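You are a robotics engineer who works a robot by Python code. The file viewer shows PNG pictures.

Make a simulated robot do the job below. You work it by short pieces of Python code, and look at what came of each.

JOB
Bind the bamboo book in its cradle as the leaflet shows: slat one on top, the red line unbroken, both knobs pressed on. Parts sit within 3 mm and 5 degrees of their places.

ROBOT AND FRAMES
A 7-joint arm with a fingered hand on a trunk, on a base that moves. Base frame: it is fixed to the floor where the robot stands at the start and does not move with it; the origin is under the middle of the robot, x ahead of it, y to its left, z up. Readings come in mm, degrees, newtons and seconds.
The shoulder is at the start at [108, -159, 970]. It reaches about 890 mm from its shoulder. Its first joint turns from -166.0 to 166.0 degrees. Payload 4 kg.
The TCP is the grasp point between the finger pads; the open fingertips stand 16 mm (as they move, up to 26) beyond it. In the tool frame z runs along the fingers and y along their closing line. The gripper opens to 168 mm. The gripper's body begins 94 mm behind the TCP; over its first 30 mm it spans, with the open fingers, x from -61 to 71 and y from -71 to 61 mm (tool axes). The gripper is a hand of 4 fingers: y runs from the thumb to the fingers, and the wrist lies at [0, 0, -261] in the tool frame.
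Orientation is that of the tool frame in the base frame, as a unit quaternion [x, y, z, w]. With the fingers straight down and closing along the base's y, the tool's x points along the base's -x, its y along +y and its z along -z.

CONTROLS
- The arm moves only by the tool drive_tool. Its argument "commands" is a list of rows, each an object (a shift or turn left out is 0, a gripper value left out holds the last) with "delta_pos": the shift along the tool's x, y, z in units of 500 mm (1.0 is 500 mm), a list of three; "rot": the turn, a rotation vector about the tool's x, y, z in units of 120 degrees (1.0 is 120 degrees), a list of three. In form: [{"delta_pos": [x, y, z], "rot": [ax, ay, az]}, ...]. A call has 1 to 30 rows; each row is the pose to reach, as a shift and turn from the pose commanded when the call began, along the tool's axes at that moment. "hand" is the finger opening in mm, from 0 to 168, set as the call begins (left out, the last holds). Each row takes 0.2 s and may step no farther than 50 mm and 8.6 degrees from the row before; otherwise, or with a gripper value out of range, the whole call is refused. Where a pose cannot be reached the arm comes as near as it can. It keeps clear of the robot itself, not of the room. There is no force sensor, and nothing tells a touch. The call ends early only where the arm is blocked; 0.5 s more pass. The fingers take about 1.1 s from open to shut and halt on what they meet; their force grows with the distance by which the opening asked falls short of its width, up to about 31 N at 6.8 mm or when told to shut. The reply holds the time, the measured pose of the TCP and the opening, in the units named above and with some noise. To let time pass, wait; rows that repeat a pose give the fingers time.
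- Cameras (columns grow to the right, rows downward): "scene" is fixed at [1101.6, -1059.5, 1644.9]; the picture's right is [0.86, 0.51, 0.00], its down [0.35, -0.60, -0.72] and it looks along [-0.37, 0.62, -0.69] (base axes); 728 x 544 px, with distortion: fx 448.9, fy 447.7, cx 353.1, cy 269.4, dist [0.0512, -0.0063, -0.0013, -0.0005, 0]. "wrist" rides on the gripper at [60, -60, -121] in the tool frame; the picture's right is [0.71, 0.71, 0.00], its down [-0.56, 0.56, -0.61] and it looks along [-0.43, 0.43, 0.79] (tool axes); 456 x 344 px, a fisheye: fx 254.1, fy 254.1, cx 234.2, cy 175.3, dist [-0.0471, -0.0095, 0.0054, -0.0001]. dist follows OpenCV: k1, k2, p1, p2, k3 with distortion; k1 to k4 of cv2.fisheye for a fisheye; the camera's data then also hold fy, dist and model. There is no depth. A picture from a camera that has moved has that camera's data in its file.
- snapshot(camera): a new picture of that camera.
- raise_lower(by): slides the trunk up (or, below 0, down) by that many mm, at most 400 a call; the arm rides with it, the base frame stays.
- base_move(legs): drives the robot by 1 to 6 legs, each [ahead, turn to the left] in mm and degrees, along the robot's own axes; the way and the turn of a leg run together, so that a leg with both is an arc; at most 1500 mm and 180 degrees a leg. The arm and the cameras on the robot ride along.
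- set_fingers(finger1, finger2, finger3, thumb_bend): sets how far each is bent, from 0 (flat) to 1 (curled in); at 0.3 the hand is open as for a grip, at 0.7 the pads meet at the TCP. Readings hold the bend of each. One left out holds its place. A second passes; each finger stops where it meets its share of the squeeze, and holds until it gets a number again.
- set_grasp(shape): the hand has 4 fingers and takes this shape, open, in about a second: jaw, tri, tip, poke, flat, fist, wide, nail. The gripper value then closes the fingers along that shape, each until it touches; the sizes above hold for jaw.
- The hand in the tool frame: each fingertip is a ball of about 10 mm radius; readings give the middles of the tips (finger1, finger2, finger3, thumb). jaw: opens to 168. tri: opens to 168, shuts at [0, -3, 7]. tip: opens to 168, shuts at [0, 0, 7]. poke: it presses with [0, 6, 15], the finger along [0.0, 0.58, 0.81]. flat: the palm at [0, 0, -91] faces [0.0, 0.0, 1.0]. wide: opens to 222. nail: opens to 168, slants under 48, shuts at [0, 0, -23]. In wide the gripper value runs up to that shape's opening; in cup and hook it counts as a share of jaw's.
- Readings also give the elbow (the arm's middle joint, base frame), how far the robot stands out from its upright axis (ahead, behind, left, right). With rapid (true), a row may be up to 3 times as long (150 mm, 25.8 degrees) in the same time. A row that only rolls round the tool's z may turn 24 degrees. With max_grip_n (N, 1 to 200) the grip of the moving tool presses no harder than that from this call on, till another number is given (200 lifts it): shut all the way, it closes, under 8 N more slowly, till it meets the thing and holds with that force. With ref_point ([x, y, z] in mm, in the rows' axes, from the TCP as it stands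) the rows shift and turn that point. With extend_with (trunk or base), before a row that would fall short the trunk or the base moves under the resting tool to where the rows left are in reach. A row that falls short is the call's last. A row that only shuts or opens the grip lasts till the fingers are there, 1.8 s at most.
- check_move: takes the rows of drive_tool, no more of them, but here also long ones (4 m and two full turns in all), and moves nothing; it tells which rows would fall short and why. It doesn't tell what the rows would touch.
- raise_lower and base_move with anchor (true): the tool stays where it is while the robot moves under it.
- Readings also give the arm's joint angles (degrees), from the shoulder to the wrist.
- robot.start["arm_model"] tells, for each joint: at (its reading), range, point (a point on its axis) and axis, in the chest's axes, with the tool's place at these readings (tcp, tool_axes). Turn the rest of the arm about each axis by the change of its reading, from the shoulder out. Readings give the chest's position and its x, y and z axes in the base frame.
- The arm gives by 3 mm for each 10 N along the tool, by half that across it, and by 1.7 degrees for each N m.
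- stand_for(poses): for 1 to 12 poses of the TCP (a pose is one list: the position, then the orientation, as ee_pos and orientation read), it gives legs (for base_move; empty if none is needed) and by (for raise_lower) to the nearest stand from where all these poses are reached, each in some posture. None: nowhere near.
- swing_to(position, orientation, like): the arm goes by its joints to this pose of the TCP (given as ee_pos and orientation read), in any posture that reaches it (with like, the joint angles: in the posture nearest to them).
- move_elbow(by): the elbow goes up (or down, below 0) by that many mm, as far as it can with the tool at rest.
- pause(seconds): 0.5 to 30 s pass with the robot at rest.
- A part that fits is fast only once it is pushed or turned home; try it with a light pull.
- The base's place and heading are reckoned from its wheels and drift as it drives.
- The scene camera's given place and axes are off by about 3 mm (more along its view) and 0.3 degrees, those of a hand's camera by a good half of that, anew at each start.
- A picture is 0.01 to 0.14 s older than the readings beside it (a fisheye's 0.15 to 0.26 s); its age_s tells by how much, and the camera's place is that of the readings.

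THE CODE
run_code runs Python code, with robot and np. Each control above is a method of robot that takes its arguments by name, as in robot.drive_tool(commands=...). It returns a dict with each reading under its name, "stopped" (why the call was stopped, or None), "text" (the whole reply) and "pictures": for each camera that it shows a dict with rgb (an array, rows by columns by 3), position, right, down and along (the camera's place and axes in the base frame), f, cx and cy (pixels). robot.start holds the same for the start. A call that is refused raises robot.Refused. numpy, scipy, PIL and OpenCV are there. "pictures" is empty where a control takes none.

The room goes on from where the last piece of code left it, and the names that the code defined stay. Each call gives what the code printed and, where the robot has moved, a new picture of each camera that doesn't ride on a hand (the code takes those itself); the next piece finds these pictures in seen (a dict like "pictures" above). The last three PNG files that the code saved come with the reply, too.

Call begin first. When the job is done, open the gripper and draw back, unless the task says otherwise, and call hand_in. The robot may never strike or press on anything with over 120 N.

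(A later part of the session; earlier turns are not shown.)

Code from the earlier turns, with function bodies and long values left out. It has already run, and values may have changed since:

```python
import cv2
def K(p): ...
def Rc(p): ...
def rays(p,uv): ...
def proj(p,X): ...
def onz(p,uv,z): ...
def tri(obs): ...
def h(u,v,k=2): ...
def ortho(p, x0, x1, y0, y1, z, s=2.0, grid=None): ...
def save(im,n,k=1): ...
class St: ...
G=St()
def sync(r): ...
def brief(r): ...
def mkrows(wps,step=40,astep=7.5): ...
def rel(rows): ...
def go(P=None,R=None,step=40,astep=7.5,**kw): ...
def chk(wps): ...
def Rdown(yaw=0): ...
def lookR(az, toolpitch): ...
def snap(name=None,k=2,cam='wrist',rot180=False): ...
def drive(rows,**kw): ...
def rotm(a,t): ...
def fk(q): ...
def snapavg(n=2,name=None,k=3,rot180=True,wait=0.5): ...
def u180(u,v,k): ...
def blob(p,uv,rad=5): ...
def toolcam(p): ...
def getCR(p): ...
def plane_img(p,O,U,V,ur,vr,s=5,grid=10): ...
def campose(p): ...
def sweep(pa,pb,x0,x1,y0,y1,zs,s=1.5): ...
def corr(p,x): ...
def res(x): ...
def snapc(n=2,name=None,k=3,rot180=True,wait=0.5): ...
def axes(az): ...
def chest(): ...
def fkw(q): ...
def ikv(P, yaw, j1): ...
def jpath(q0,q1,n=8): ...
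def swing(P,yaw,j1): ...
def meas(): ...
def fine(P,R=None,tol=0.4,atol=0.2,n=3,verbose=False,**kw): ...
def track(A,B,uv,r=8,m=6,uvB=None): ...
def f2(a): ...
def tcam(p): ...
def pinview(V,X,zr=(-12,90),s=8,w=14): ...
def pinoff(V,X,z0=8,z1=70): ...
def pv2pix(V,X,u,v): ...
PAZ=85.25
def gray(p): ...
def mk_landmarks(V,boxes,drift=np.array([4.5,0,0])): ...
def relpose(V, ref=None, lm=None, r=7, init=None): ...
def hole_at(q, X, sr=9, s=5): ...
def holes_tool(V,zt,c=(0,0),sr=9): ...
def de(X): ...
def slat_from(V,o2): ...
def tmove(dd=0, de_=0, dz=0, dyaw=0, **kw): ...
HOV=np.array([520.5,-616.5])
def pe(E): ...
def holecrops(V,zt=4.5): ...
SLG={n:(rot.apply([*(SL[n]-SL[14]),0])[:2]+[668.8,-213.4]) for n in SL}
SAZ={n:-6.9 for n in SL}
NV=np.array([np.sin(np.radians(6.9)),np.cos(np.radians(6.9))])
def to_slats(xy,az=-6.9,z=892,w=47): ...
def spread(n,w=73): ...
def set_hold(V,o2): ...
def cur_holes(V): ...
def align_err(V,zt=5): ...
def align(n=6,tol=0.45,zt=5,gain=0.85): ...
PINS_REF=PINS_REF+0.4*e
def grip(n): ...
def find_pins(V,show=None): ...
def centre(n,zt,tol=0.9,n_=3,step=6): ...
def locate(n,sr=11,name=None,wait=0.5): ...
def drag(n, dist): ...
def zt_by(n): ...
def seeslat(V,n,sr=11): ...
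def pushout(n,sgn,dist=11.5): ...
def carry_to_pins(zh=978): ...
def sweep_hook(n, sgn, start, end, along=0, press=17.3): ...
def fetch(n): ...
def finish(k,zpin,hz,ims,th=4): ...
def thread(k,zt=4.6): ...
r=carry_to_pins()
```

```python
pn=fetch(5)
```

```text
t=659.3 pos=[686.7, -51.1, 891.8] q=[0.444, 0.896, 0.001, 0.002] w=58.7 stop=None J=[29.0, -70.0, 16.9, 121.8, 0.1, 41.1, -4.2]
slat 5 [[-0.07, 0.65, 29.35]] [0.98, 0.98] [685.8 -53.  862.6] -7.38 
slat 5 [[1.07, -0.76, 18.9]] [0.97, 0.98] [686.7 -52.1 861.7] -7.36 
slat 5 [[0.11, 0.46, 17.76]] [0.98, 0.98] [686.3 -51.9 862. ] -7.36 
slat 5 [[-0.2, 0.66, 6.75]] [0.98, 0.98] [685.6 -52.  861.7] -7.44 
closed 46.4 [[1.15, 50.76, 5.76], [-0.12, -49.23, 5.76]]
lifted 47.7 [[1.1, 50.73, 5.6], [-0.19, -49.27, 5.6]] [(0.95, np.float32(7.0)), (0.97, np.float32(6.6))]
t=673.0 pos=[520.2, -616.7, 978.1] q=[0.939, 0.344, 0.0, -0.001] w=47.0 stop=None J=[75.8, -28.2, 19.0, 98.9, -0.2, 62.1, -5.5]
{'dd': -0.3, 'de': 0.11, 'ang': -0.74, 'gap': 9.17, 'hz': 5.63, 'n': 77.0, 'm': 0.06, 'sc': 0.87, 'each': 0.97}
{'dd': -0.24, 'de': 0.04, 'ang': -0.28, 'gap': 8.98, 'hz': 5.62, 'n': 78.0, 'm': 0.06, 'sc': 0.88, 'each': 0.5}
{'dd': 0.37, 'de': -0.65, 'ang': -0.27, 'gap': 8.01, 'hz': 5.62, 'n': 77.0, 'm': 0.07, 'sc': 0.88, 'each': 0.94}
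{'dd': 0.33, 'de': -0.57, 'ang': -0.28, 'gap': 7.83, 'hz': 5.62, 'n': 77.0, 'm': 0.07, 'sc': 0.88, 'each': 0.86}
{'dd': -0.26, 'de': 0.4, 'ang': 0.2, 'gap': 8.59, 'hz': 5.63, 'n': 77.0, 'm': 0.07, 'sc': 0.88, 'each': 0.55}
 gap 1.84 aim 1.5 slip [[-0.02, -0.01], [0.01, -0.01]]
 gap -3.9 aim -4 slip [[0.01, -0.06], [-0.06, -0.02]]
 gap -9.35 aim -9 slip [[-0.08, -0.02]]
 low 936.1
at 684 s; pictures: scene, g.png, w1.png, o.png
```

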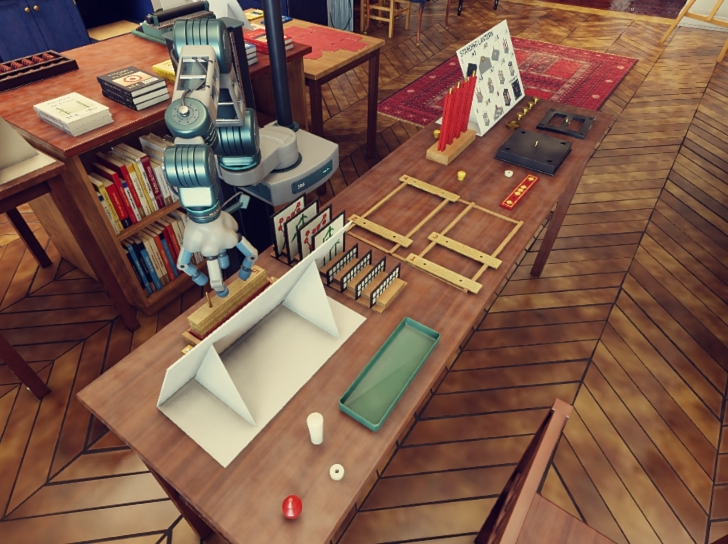

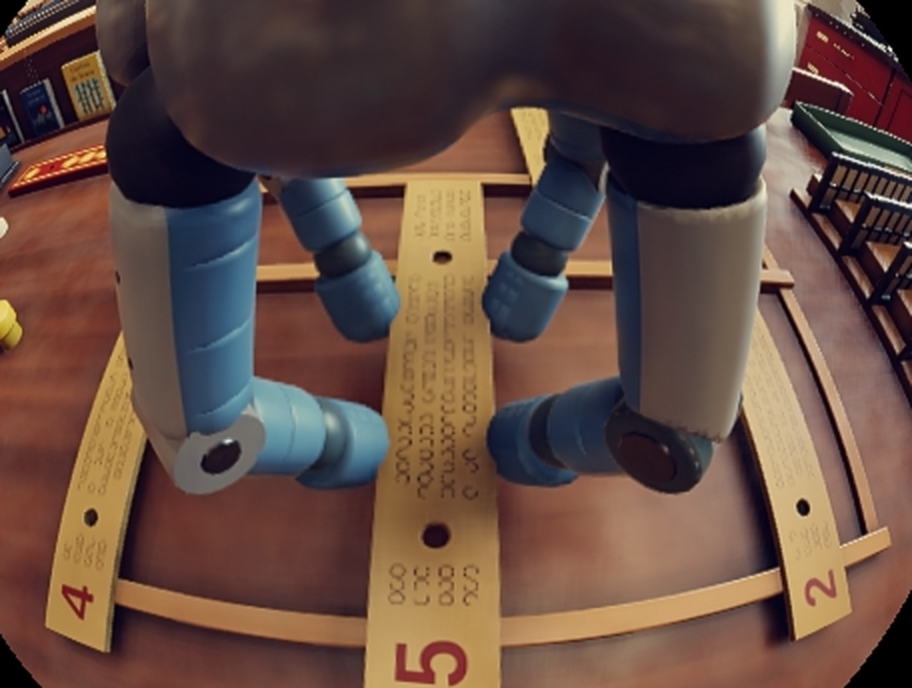

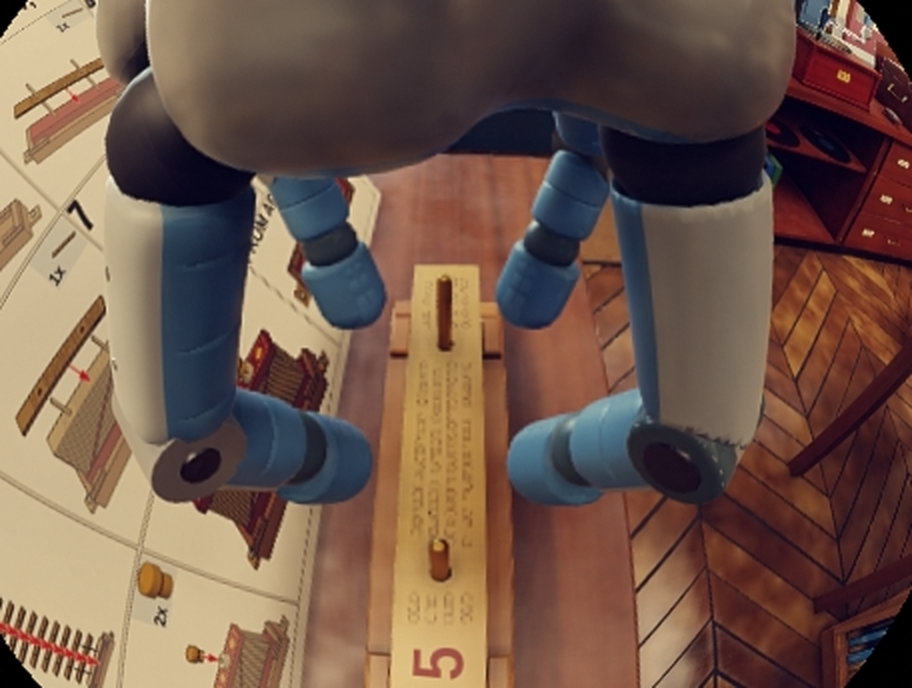

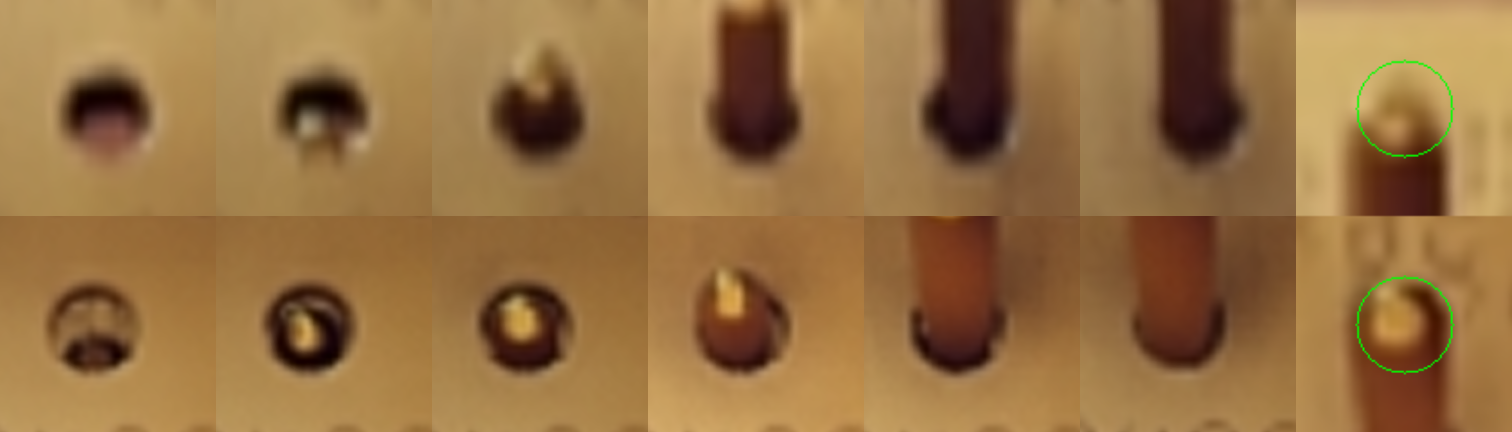

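```python
def grip(n):
    centre(n,18,1.0,2,10); o2=centre(n,6.7,0.9,2,4); assert o2[0,2]<8.2,'too high'
    r=go(hand=0,max_grip_n=8); V=snapc(1); o1,o2,sc=holes_tool(V,5.3,sr=5); print('closed',r['width'],de(o2))
    tmove(0,0,24,step=8); V=snapc(3,'g.png',2); o1,o2,sc=holes_tool(V,5.3,sr=5); print('lifted',G.r['width'],de(o2),sc)
    assert 44<G.r['width']<54 and 2<o2[0,2]<8.5
    set_hold(V,o2)
print(SLG[4],SAZ[4]); pn=fetch(4)
```

```text
[706.2  75.9] -6.9
t=689.7 pos=[705.0, 78.3, 892.9] q=[0.437, 0.9, -0.001, -0.002] w=61.1 stop=None J=[13.5, -65.8, 26.4, 106.6, -0.2, 47.1, 6.5]
slat 4 [[-0.03, 4.52, 30.91]] [0.98, 0.98] [701.7  76.4 861.1] -7.11 
slat 4 [[0.19, 0.58, 18.6]] [0.97, 0.98] [701.1  76.7 860.5] -6.82 
slat 4 [[1.44, 0.29, 5.69]] [0.98, 0.97] [701.   78.1 861.5] -7.14 
slat 4 [[-0.41, 0.32, 6.55]] [0.98, 0.98] [700.6  77.8 861.6] -6.86 
closed 47.4 [[1.37, 50.45, 6.55], [-0.09, -49.54, 6.55]]
lifted 46.9 [[1.07, 50.44, 6.44], [-0.1, -49.56, 6.44]] [(0.89, np.float32(6.6)), (0.97, np.float32(6.7))]
t=704.9 pos=[519.5, -615.3, 976.9] q=[0.939, 0.344, -0.002, 0.0] w=46.9 stop=None J=[77.1, -30.4, 19.2, 98.6, 0.5, 62.2, -5.2]
{'dd': 0.35, 'de': -0.46, 'ang': -0.84, 'gap': 7.71, 'hz': 6.45, 'n': 78.0, 'm': 0.05, 'sc': 0.91, 'each': 1.21}
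{'dd': 0.38, 'de': -0.43, 'ang': -0.35, 'gap': 8.54, 'hz': 6.5, 'n': 78.0, 'm': 0.07, 'sc': 0.92, 'each': 0.85}
{'dd': -0.24, 'de': 0.58, 'ang': 0.15, 'gap': 8.34, 'hz': 6.47, 'n': 77.0, 'm': 0.07, 'sc': 0.91, 'each': 0.66}
{'dd': -0.02, 'de': 0.53, 'ang': 0.15, 'gap': 7.28, 'hz': 6.47, 'n': 77.0, 'm': 0.07, 'sc': 0.91, 'each': 0.62}
 gap 3.03 aim 1.5 slip [[-0.0, -0.0], [-0.02, 0.01]]
 gap -3.2 aim -4 slip [[0.01, 0.0], [-0.08, -0.05]]
 gap -8.62 aim -9 slip [[-0.09, -0.04]]
 low 941.21
at 715 s; pictures: scene, g.png, w1.png, o.png
```

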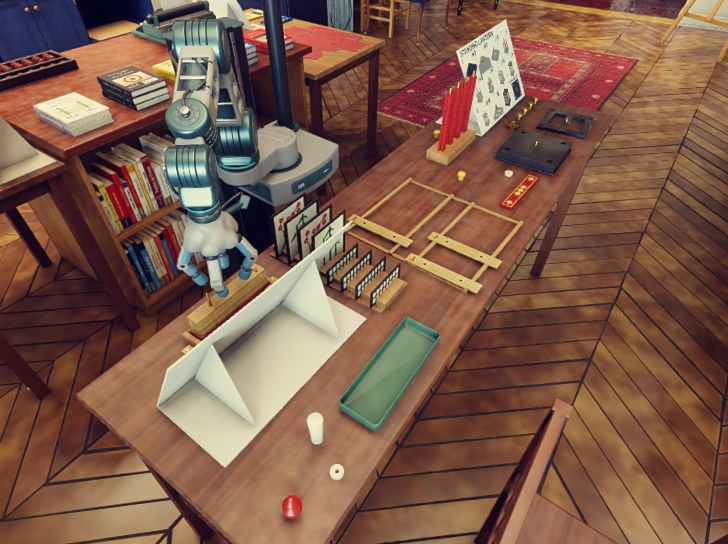

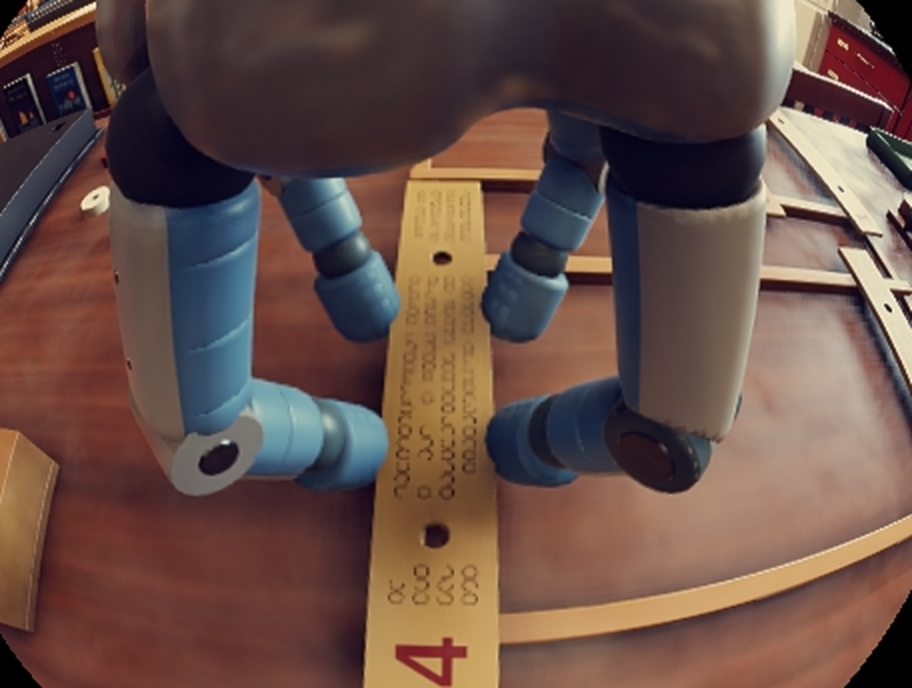

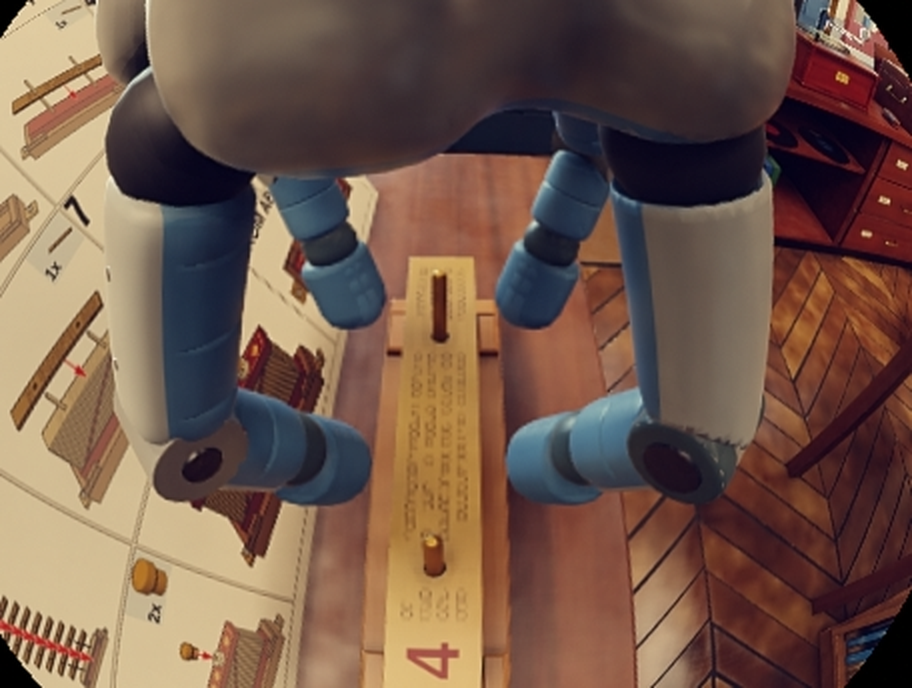

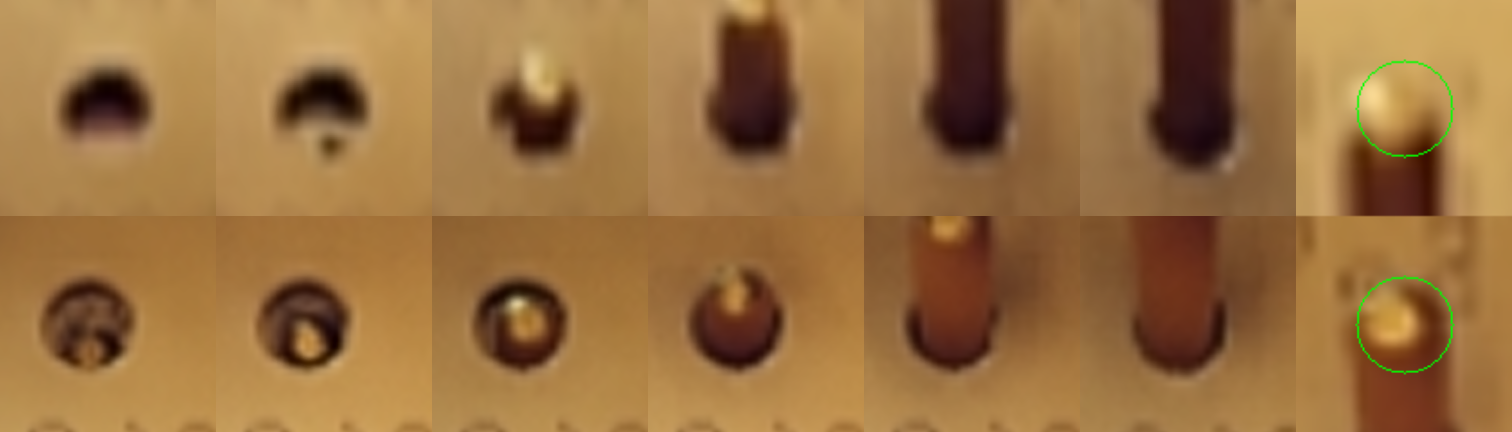

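```python
pn=fetch(3)
```

```text
t=720.5 pos=[897.0, -141.3, 893.2] q=[0.428, 0.904, 0.002, -0.001] w=61.9 stop=None J=[22.1, -38.4, 45.5, 73.7, -0.5, 60.8, -30.3]
slat 3 [[0.22, -2.16, 31.48]] [0.98, 0.98] [ 902.5 -142.5  860.5] -6.11 
slat 3 [[-0.46, 1.04, 17.22]] [0.97, 0.97] [ 901.4 -142.9  861.3] -6.45 
slat 3 [[0.38, 1.49, 6.64]] [0.97, 0.98] [ 899.9 -142.3  861.4] -6.21 
closed 49.3 [[-0.45, 51.49, 6.01], [0.35, -48.5, 6.01]]
lifted 49.3 [[-0.44, 51.6, 5.74], [0.3, -48.4, 5.74]] [(0.97, np.float32(7.2)), (0.97, np.float32(6.5))]
t=734.2 pos=[521.2, -615.0, 978.8] q=[0.939, 0.344, 0.0, 0.002] w=49.6 stop=None J=[74.7, -27.0, 18.5, 99.2, 0.1, 62.2, -5.7]
{'dd': -0.81, 'de': -1.6, 'ang': 0.13, 'gap': 10.68, 'hz': 5.55, 'n': 78.0, 'm': 0.07, 'sc': 0.91, 'each': 1.92}
{'dd': 0.31, 'de': 0.41, 'ang': 0.14, 'gap': 10.6, 'hz': 5.54, 'n': 77.0, 'm': 0.05, 'sc': 0.91, 'each': 0.65}
{'dd': 0.91, 'de': -0.13, 'ang': 0.14, 'gap': 7.01, 'hz': 5.49, 'n': 74.0, 'm': 0.06, 'sc': 0.91, 'each': 1.03}
{'dd': 0.92, 'de': 0.03, 'ang': 0.17, 'gap': 6.8, 'hz': 5.53, 'n': 74.0, 'm': 0.06, 'sc': 0.92, 'each': 1.07}
{'dd': -0.55, 'de': 0.37, 'ang': 0.17, 'gap': 6.57, 'hz': 5.53, 'n': 77.0, 'm': 0.07, 'sc': 0.92, 'each': 0.76}
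{'dd': 0.14, 'de': -0.43, 'ang': -0.39, 'gap': 6.51, 'hz': 5.55, 'n': 73.0, 'm': 0.06, 'sc': 0.93, 'each': 0.69}
 gap 2.04 aim 1.5 slip [[0.05, 0.13], [0.1, 0.04]]
 gap -3.93 aim -4 slip [[0.05, 0.43], [-0.08, 0.23]]
 gap -8.01 aim -9 slip [[-0.25, 0.31]]
 low 944.64
at 746 s; pictures: scene, g.png, w1.png, o.png
```

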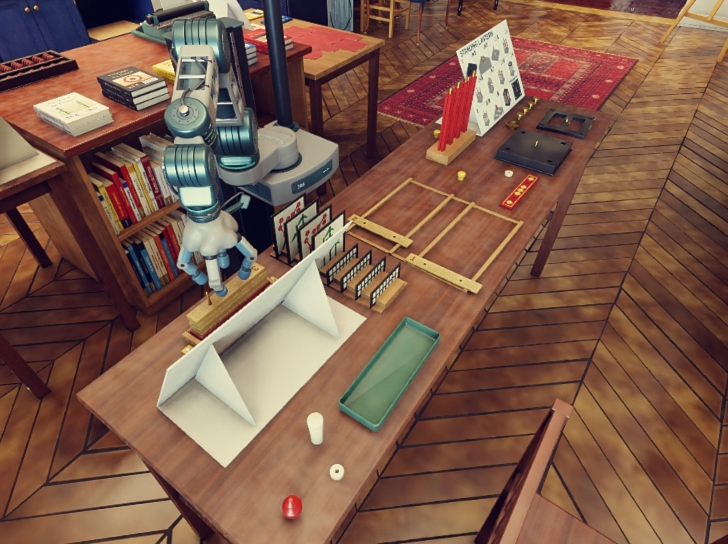

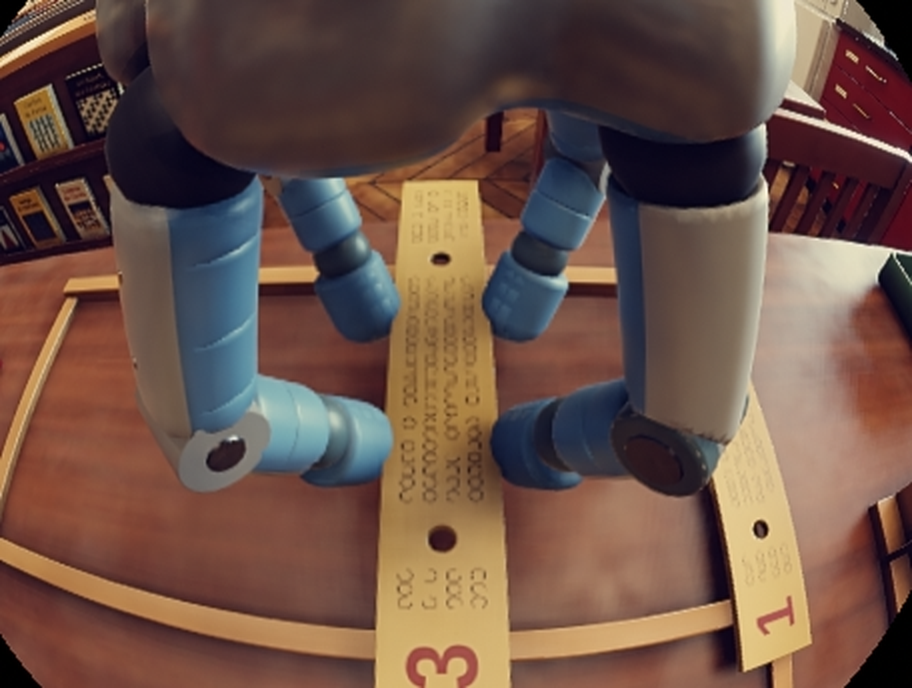

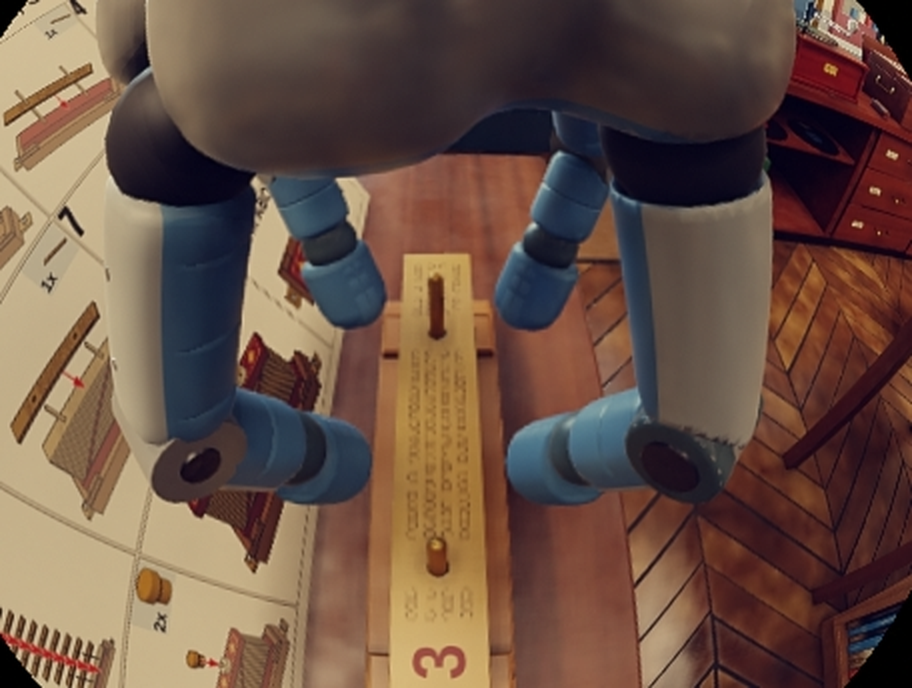

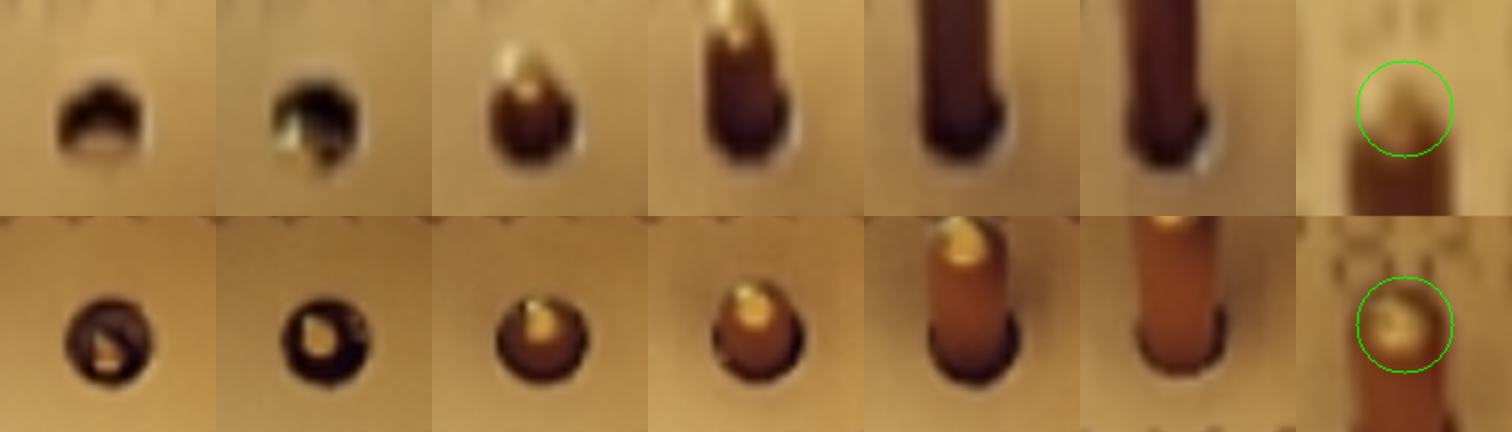

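```python
pn=fetch(2)
```

```text
t=750.5 pos=[666.4, -187.1, 891.9] q=[0.43, 0.903, -0.003, 0.002] w=61.4 stop=None J=[44.5, -67.5, 11.9, 129.2, 0.3, 39.0, -24.1]
slat 2 [[2.22, -1.68, 30.69]] [0.96, 0.98] [ 672.6 -184.2  861.3] -5.73 
slat 2 [[-1.33, 1.47, 17.25]] [0.94, 0.97] [ 671.  -185.4  862.1] -5.75 
slat 2 [[0.77, 0.48, 18.04]] [0.94, 0.97] [ 670.6 -184.5  862. ] -5.77 
slat 2 [[-1.02, 0.88, 7.85]] [0.97, 0.98] [ 669.6 -185.5  860.9] -5.84 
slat 2 [[0.67, 0.49, 6.52]] [0.96, 0.98] [ 669.2 -184.8  861.1] -5.87 
closed 48.5 [[0.91, 50.43, 5.66], [1.15, -49.57, 5.66]]
lifted 48.7 [[1.0, 50.53, 5.46], [1.11, -49.47, 5.46]] [(0.95, np.float32(7.3)), (0.97, np.float32(6.7))]
t=765.1 pos=[519.5, -615.6, 980.1] q=[0.939, 0.345, 0.0, 0.002] w=48.5 stop=None J=[75.5, -28.0, 18.3, 99.3, 0.0, 62.2, -5.7]
{'dd': -0.57, 'de': -1.07, 'ang': -0.07, 'gap': 11.72, 'hz': 5.22, 'n': 78.0, 'm': 0.06, 'sc': 0.92, 'each': 1.26}
{'dd': -0.56, 'de': -1.07, 'ang': -0.07, 'gap': 11.67, 'hz': 5.22, 'n': 78.0, 'm': 0.07, 'sc': 0.93, 'each': 1.25}
{'dd': -0.93, 'de': 0.12, 'ang': -0.01, 'gap': 11.49, 'hz': 5.24, 'n': 78.0, 'm': 0.07, 'sc': 0.92, 'each': 0.96}
{'dd': 0.53, 'de': 1.47, 'ang': -0.06, 'gap': 6.79, 'hz': 5.22, 'n': 74.0, 'm': 0.07, 'sc': 0.93, 'each': 1.61}
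{'dd': 0.5, 'de': 1.47, 'ang': -0.07, 'gap': 6.58, 'hz': 5.2, 'n': 78.0, 'm': 0.07, 'sc': 0.93, 'each': 1.6}
{'dd': 0.25, 'de': 0.31, 'ang': -0.05, 'gap': 6.36, 'hz': 5.21, 'n': 78.0, 'm': 0.06, 'sc': 0.93, 'each': 0.44}
 gap 3.48 aim 1.5 slip [[0.01, -0.01], [-0.01, -0.01]]
 gap -3.21 aim -4 slip [[-0.01, 0.05], [0.03, 0.22]]
 gap -7.35 aim -9 slip [[-0.02, 0.19]]
 low 948.24
at 774 s; pictures: scene, g.png, w1.png, o.png
```

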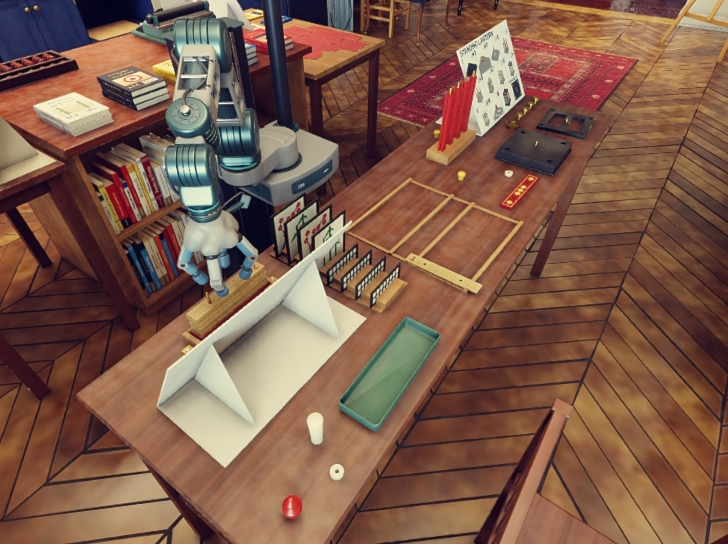

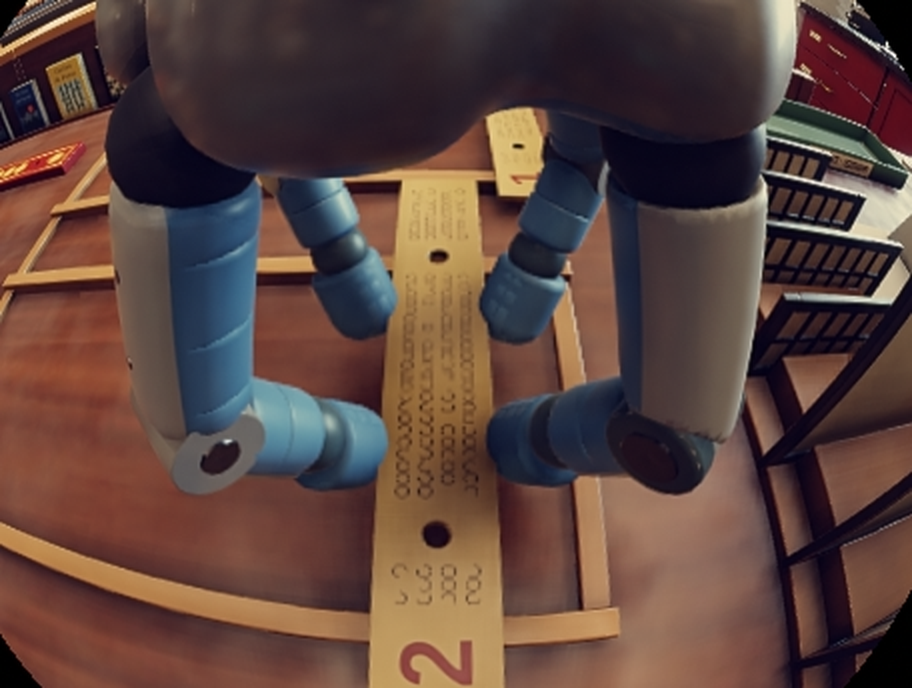

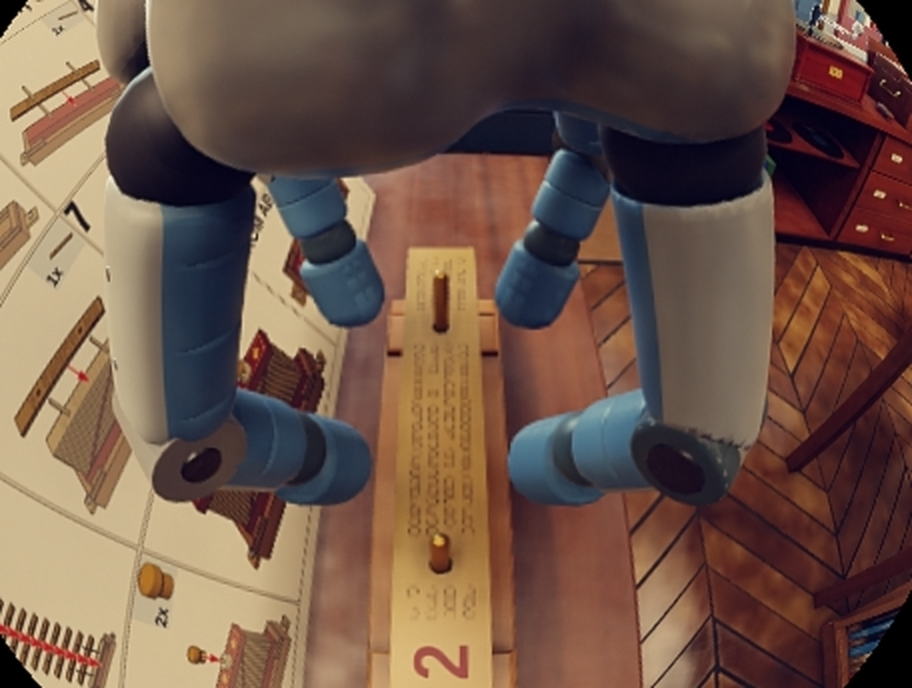

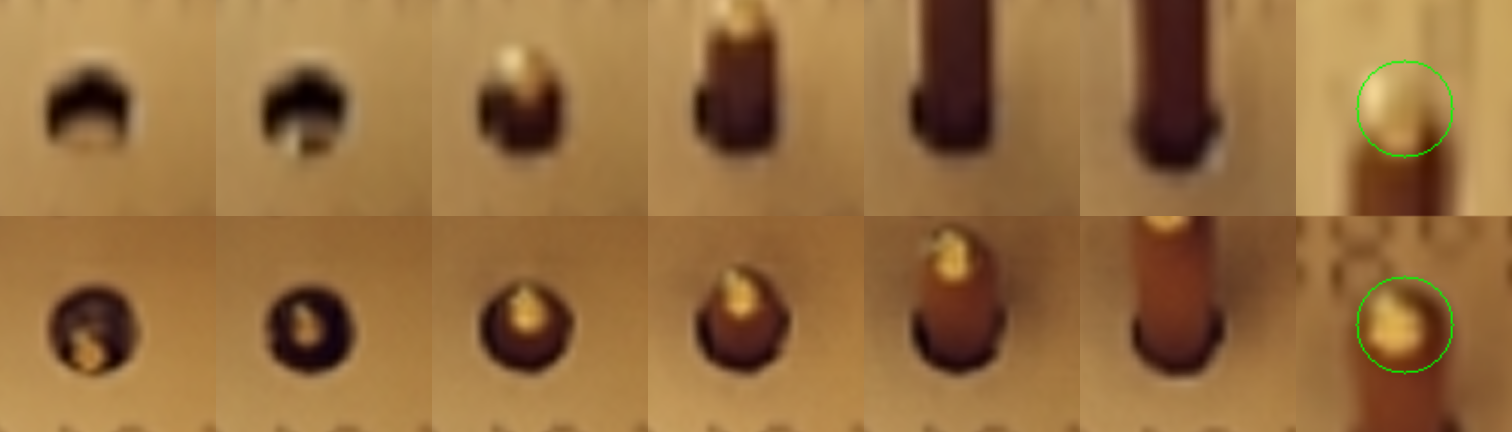

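```python
print(SLG[1]); pn=fetch(1)
```

```text
[ 886.9 -253.1]
t=780.2 pos=[886.1, -251.9, 891.0] q=[0.44, 0.898, 0.0, -0.001] w=59.9 stop=None J=[30.6, -36.3, 45.0, 74.9, 0.0, 60.2, -40.0]
slat 1 [[0.28, -0.08, 28.97]] [0.98, 0.98] [ 887.  -252.8  863. ] -4.91 
slat 1 [[0.4, 0.28, 19.45]] [0.97, 0.97] [ 886.7 -252.4  861.6] -5.21 
slat 1 [[-0.52, -0.28, 17.96]] [0.97, 0.98] [ 887.  -252.9  861.6] -5.0 
slat 1 [[0.39, 1.25, 6.81]] [0.97, 0.98] [ 885.7 -252.4  861.5] -5.29 
closed 47.5 [[1.1, 50.64, 5.94], [0.35, -49.36, 5.94]]
lifted 47.6 [[1.09, 50.85, 5.6], [0.37, -49.15, 5.6]] [(0.98, np.float32(7.0)), (0.98, np.float32(6.7))]
t=795.0 pos=[519.6, -615.7, 977.6] q=[0.939, 0.344, 0.001, 0.001] w=47.6 stop=None J=[75.6, -28.1, 18.8, 99.0, 0.1, 62.1, -5.6]
{'dd': -0.71, 'de': 0.07, 'ang': -0.61, 'gap': 9.96, 'hz': 5.36, 'n': 77.0, 'm': 0.07, 'sc': 0.9, 'each': 1.26}
{'dd': -0.01, 'de': -0.78, 'ang': -0.13, 'gap': 9.96, 'hz': 5.29, 'n': 78.0, 'm': 0.06, 'sc': 0.9, 'each': 0.86}
{'dd': 0.88, 'de': -0.16, 'ang': -0.11, 'gap': 9.98, 'hz': 5.09, 'n': 78.0, 'm': 0.07, 'sc': 0.92, 'each': 1.01}
{'dd': 0.43, 'de': 0.93, 'ang': -0.11, 'gap': 7.06, 'hz': 5.71, 'n': 78.0, 'm': 0.07, 'sc': 0.92, 'each': 1.06}
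{'dd': 0.04, 'de': -0.2, 'ang': -0.1, 'gap': 7.32, 'hz': 5.43, 'n': 78.0, 'm': 0.08, 'sc': 0.93, 'each': 0.3}
 gap 1.39 aim 1.5 slip [[-0.0, -0.1], [-0.09, -0.04]]
 gap -3.12 aim -4 slip [[-0.01, -0.02], [-0.1, -0.06]]
 gap -8.03 aim -9 slip [[-0.09, -0.03]]
 low 952.57
at 805 s; pictures: scene, g.png, w1.png, o.png
```

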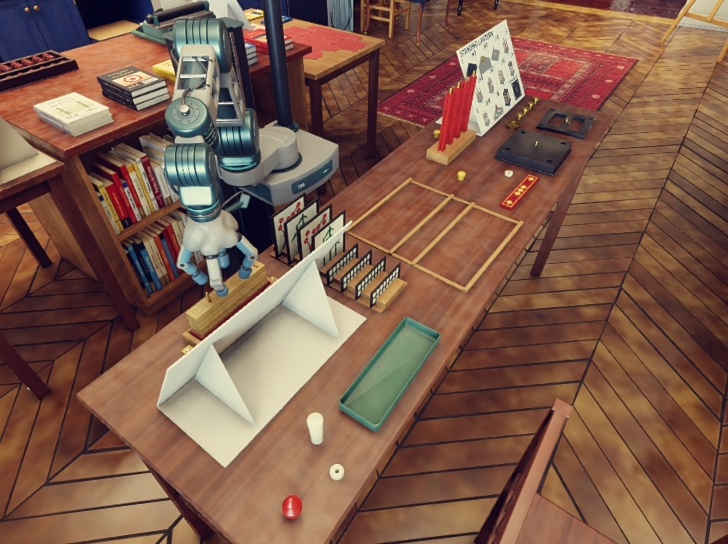

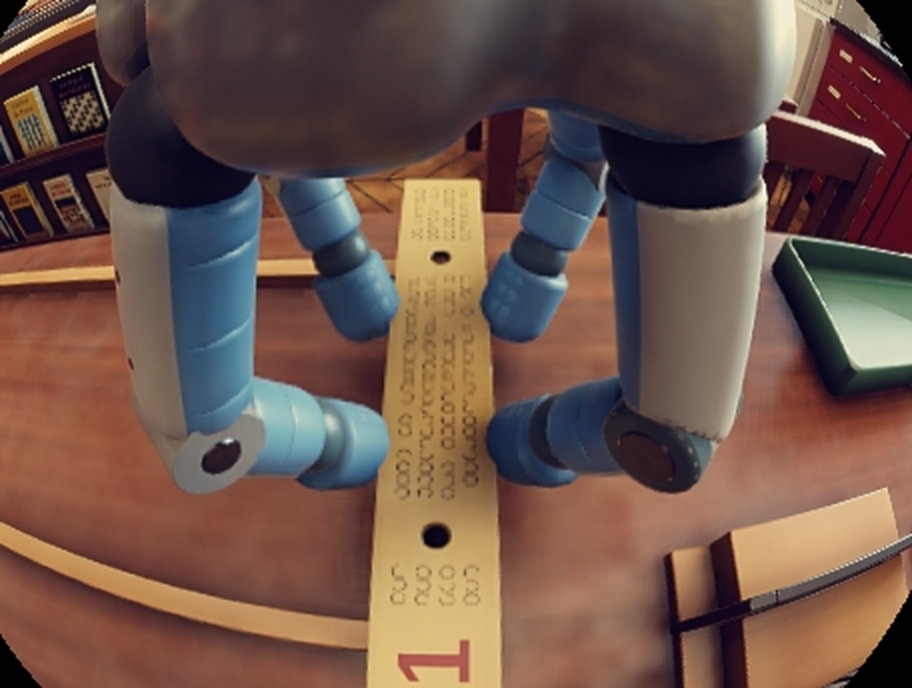

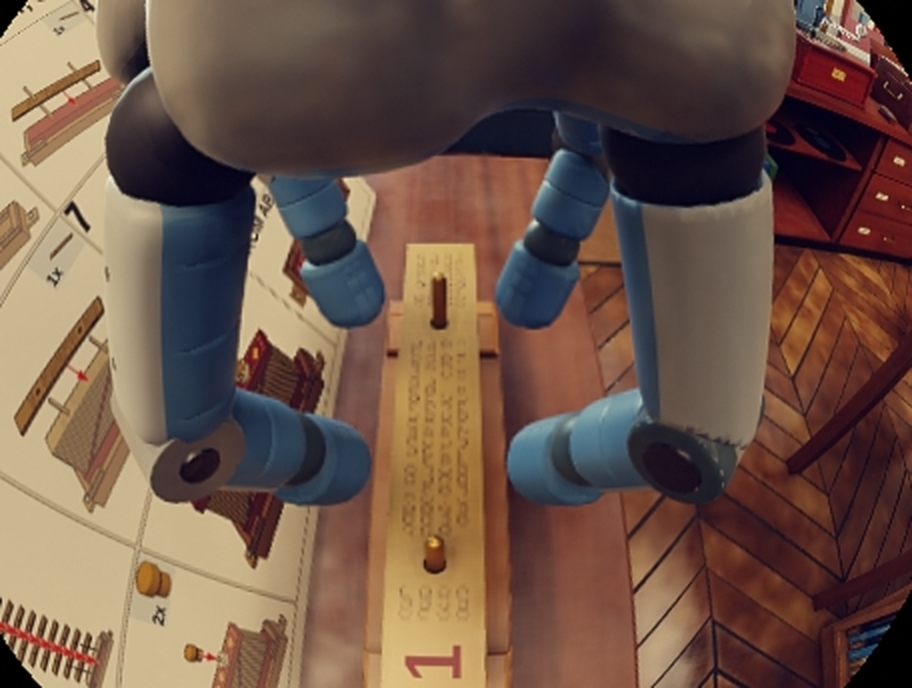

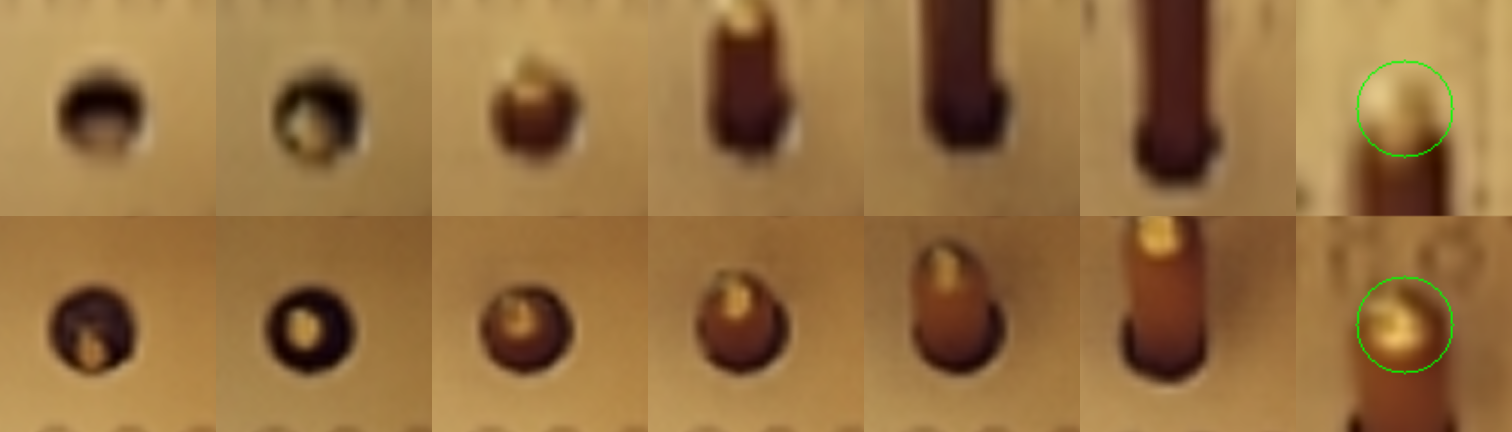

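```python
go([*HOV,1000]); r=go([400,-606,1000],Rdown(-50),hand=160); print(brief(r))
r=go([405,-606,935],step=25); print(brief(r))
F0=snapc(4,'w0.png',3)
L_,W_=axes(PAZ); PCc=np.array([520.05,-615.3,0])
save(plane_img(F0,PCc-16*W_,-L_,[0,0,-1],(-115,115),(-975,-860),6,10),'o.png')
```

```text
t=808.6 pos=[398.9, -605.3, 1000.8] q=[0.421, 0.907, -0.001, 0.002] w=159.1 stop=None J=[96.8, -41.6, 9.6, 106.7, -0.2, 63.6, -102.9]
t=809.6 pos=[405.7, -604.0, 934.8] q=[0.423, 0.906, 0.0, 0.001] w=159.1 stop=None J=[96.3, -41.9, 15.8, 112.6, -0.1, 51.5, -102.0]
at 810 s; pictures: scene, w0.png, o.png
```

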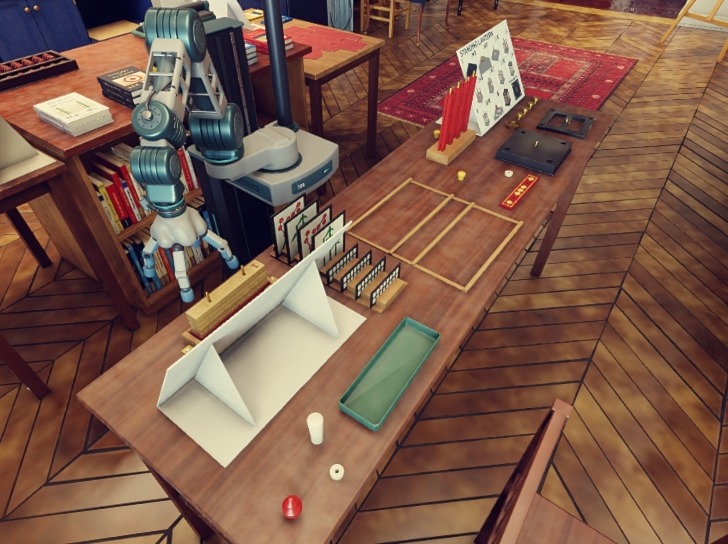

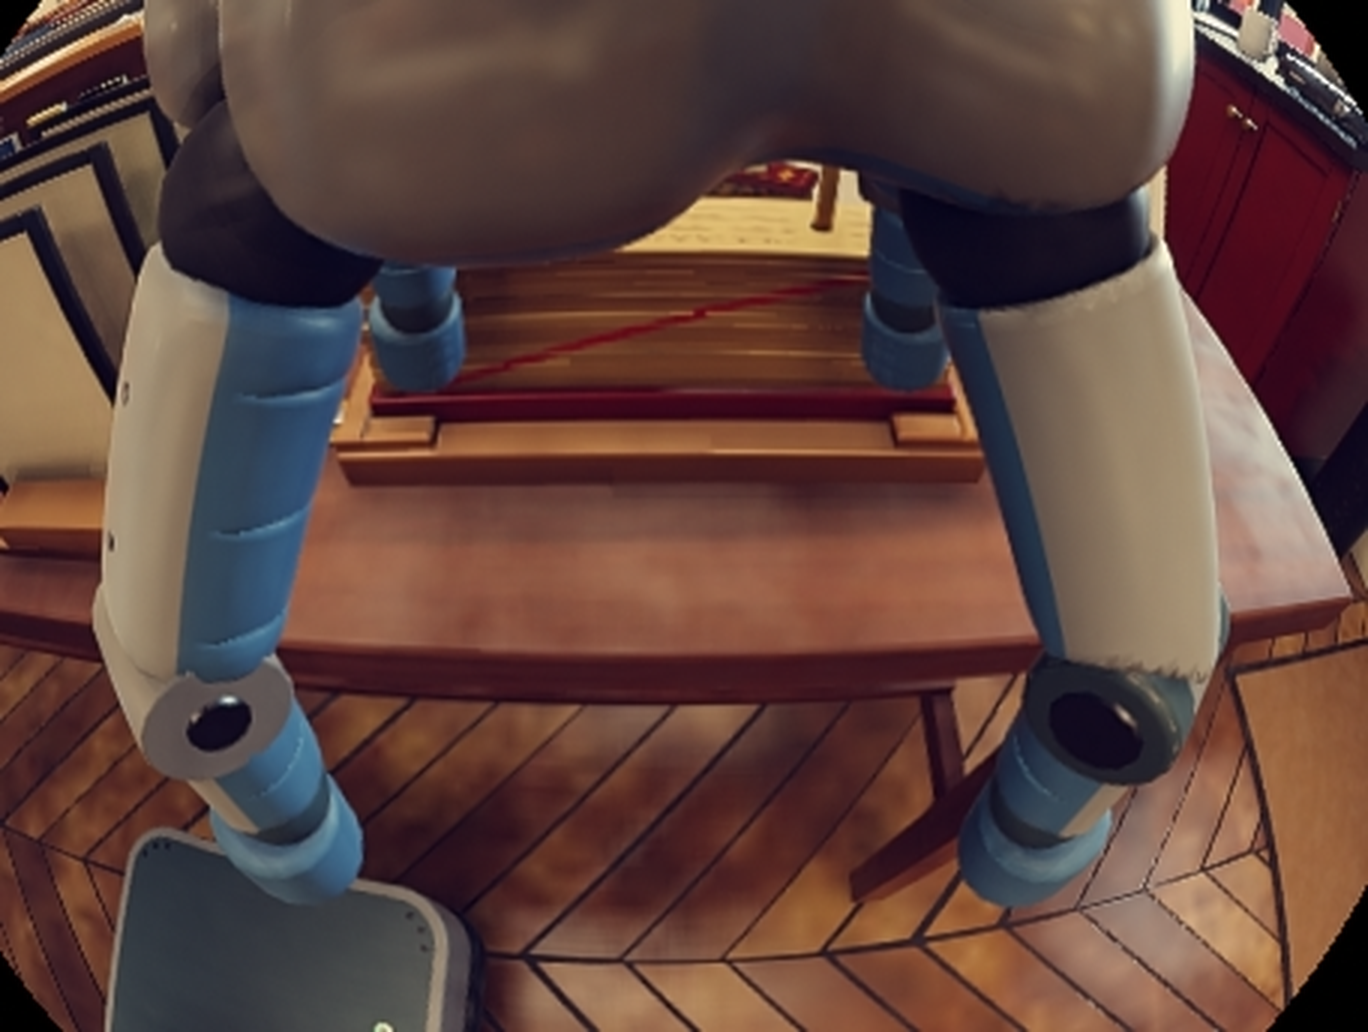

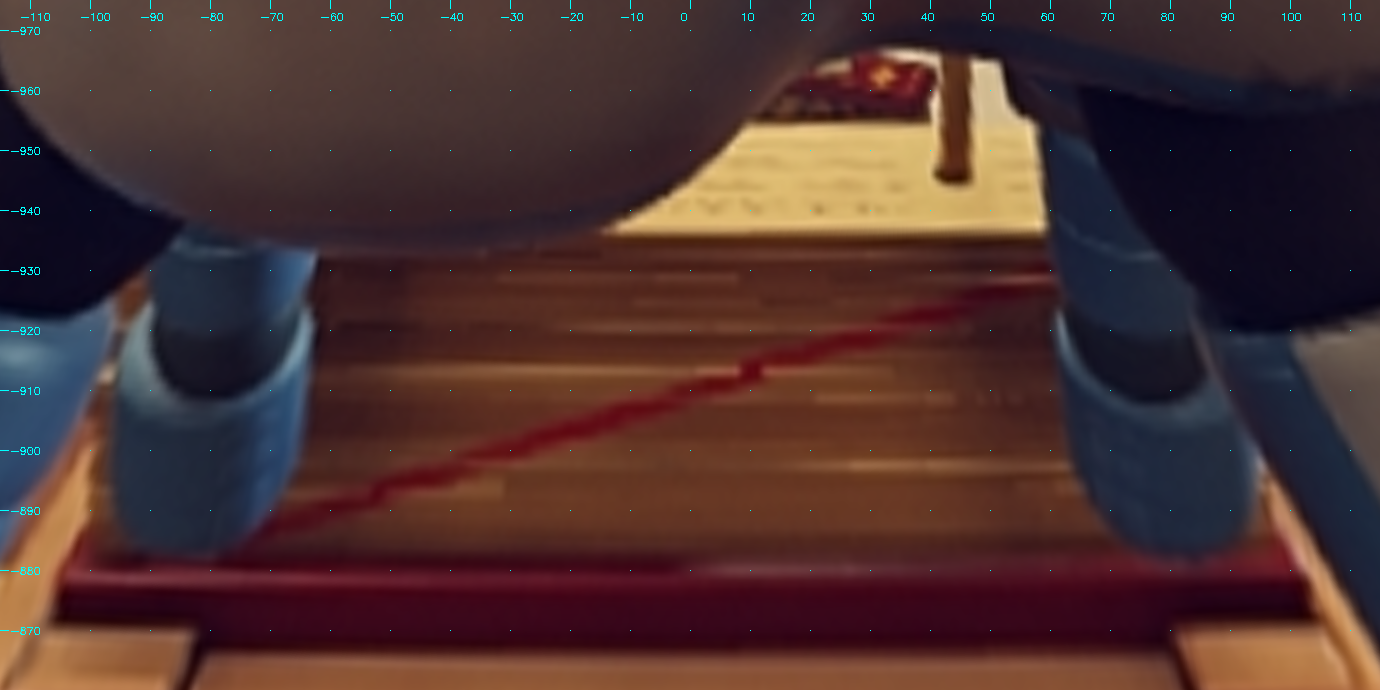

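```python
r=drive(mkrows([([410,-600,1020],None),([450,-480,1060],None),([540,-300,1090],None)],35),hand=60); print(brief(r))
def bpose(): return np.array(G.r['robot x, y, heading'])
def bmove(legs):
    r=robot.base_move(legs=legs); sync(r); print(legs,r['robot x, y, heading'],r['stopped']); assert not r['stopped'],r['text']; return r
def wrap(a): return (a+180)%360-180
def turn_to(h_,tol=1.2):
    for i in range(3):
        dh=wrap(h_-bpose()[2])
        if abs(dh)<tol: break
        bmove([[0,float(dh)]])
def drive_to(x,y,back=False):
    b=bpose(); h_=np.degrees(np.arctan2(y-b[1],x-b[0])); turn_to(wrap(h_+180) if back else h_,2.0)
    b=bpose(); dist=(x-b[0])*np.cos(np.radians(b[2]))+(y-b[1])*np.sin(np.radians(b[2])); bmove([[float(dist),0]])
print(G.r['trunk travel left (down, up)'],G.r['stands out'])
bmove([[-90,0]]); drive_to(153,73); turn_to(-5)
V=snapc(1,'w0.png',2)
```

```text
t=813.1 pos=[538.8, -299.1, 1091.1] q=[0.423, 0.906, -0.003, 0.002] w=59.4 stop=None J=[64.7, -70.9, -25.2, 123.5, 2.2, 81.7, -43.6]
[-588.0, 2.0] [409.0, 255.0, 267.0, 267.0]
[[-90, 0]] [129.9, -110.4, -7.4] None
[[0, 90.22115954338676]] [132.4, -109.4, 82.3] None
[[183.51545104760297, 0]] [153.5, 75.1, 82.2] None
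[[0, -87.2]] [153.2, 76.7, -3.4] None
[[0, -1.5999999999999943]] [153.8, 79.4, -5.1] None
at 825 s; pictures: scene, w0.png
```

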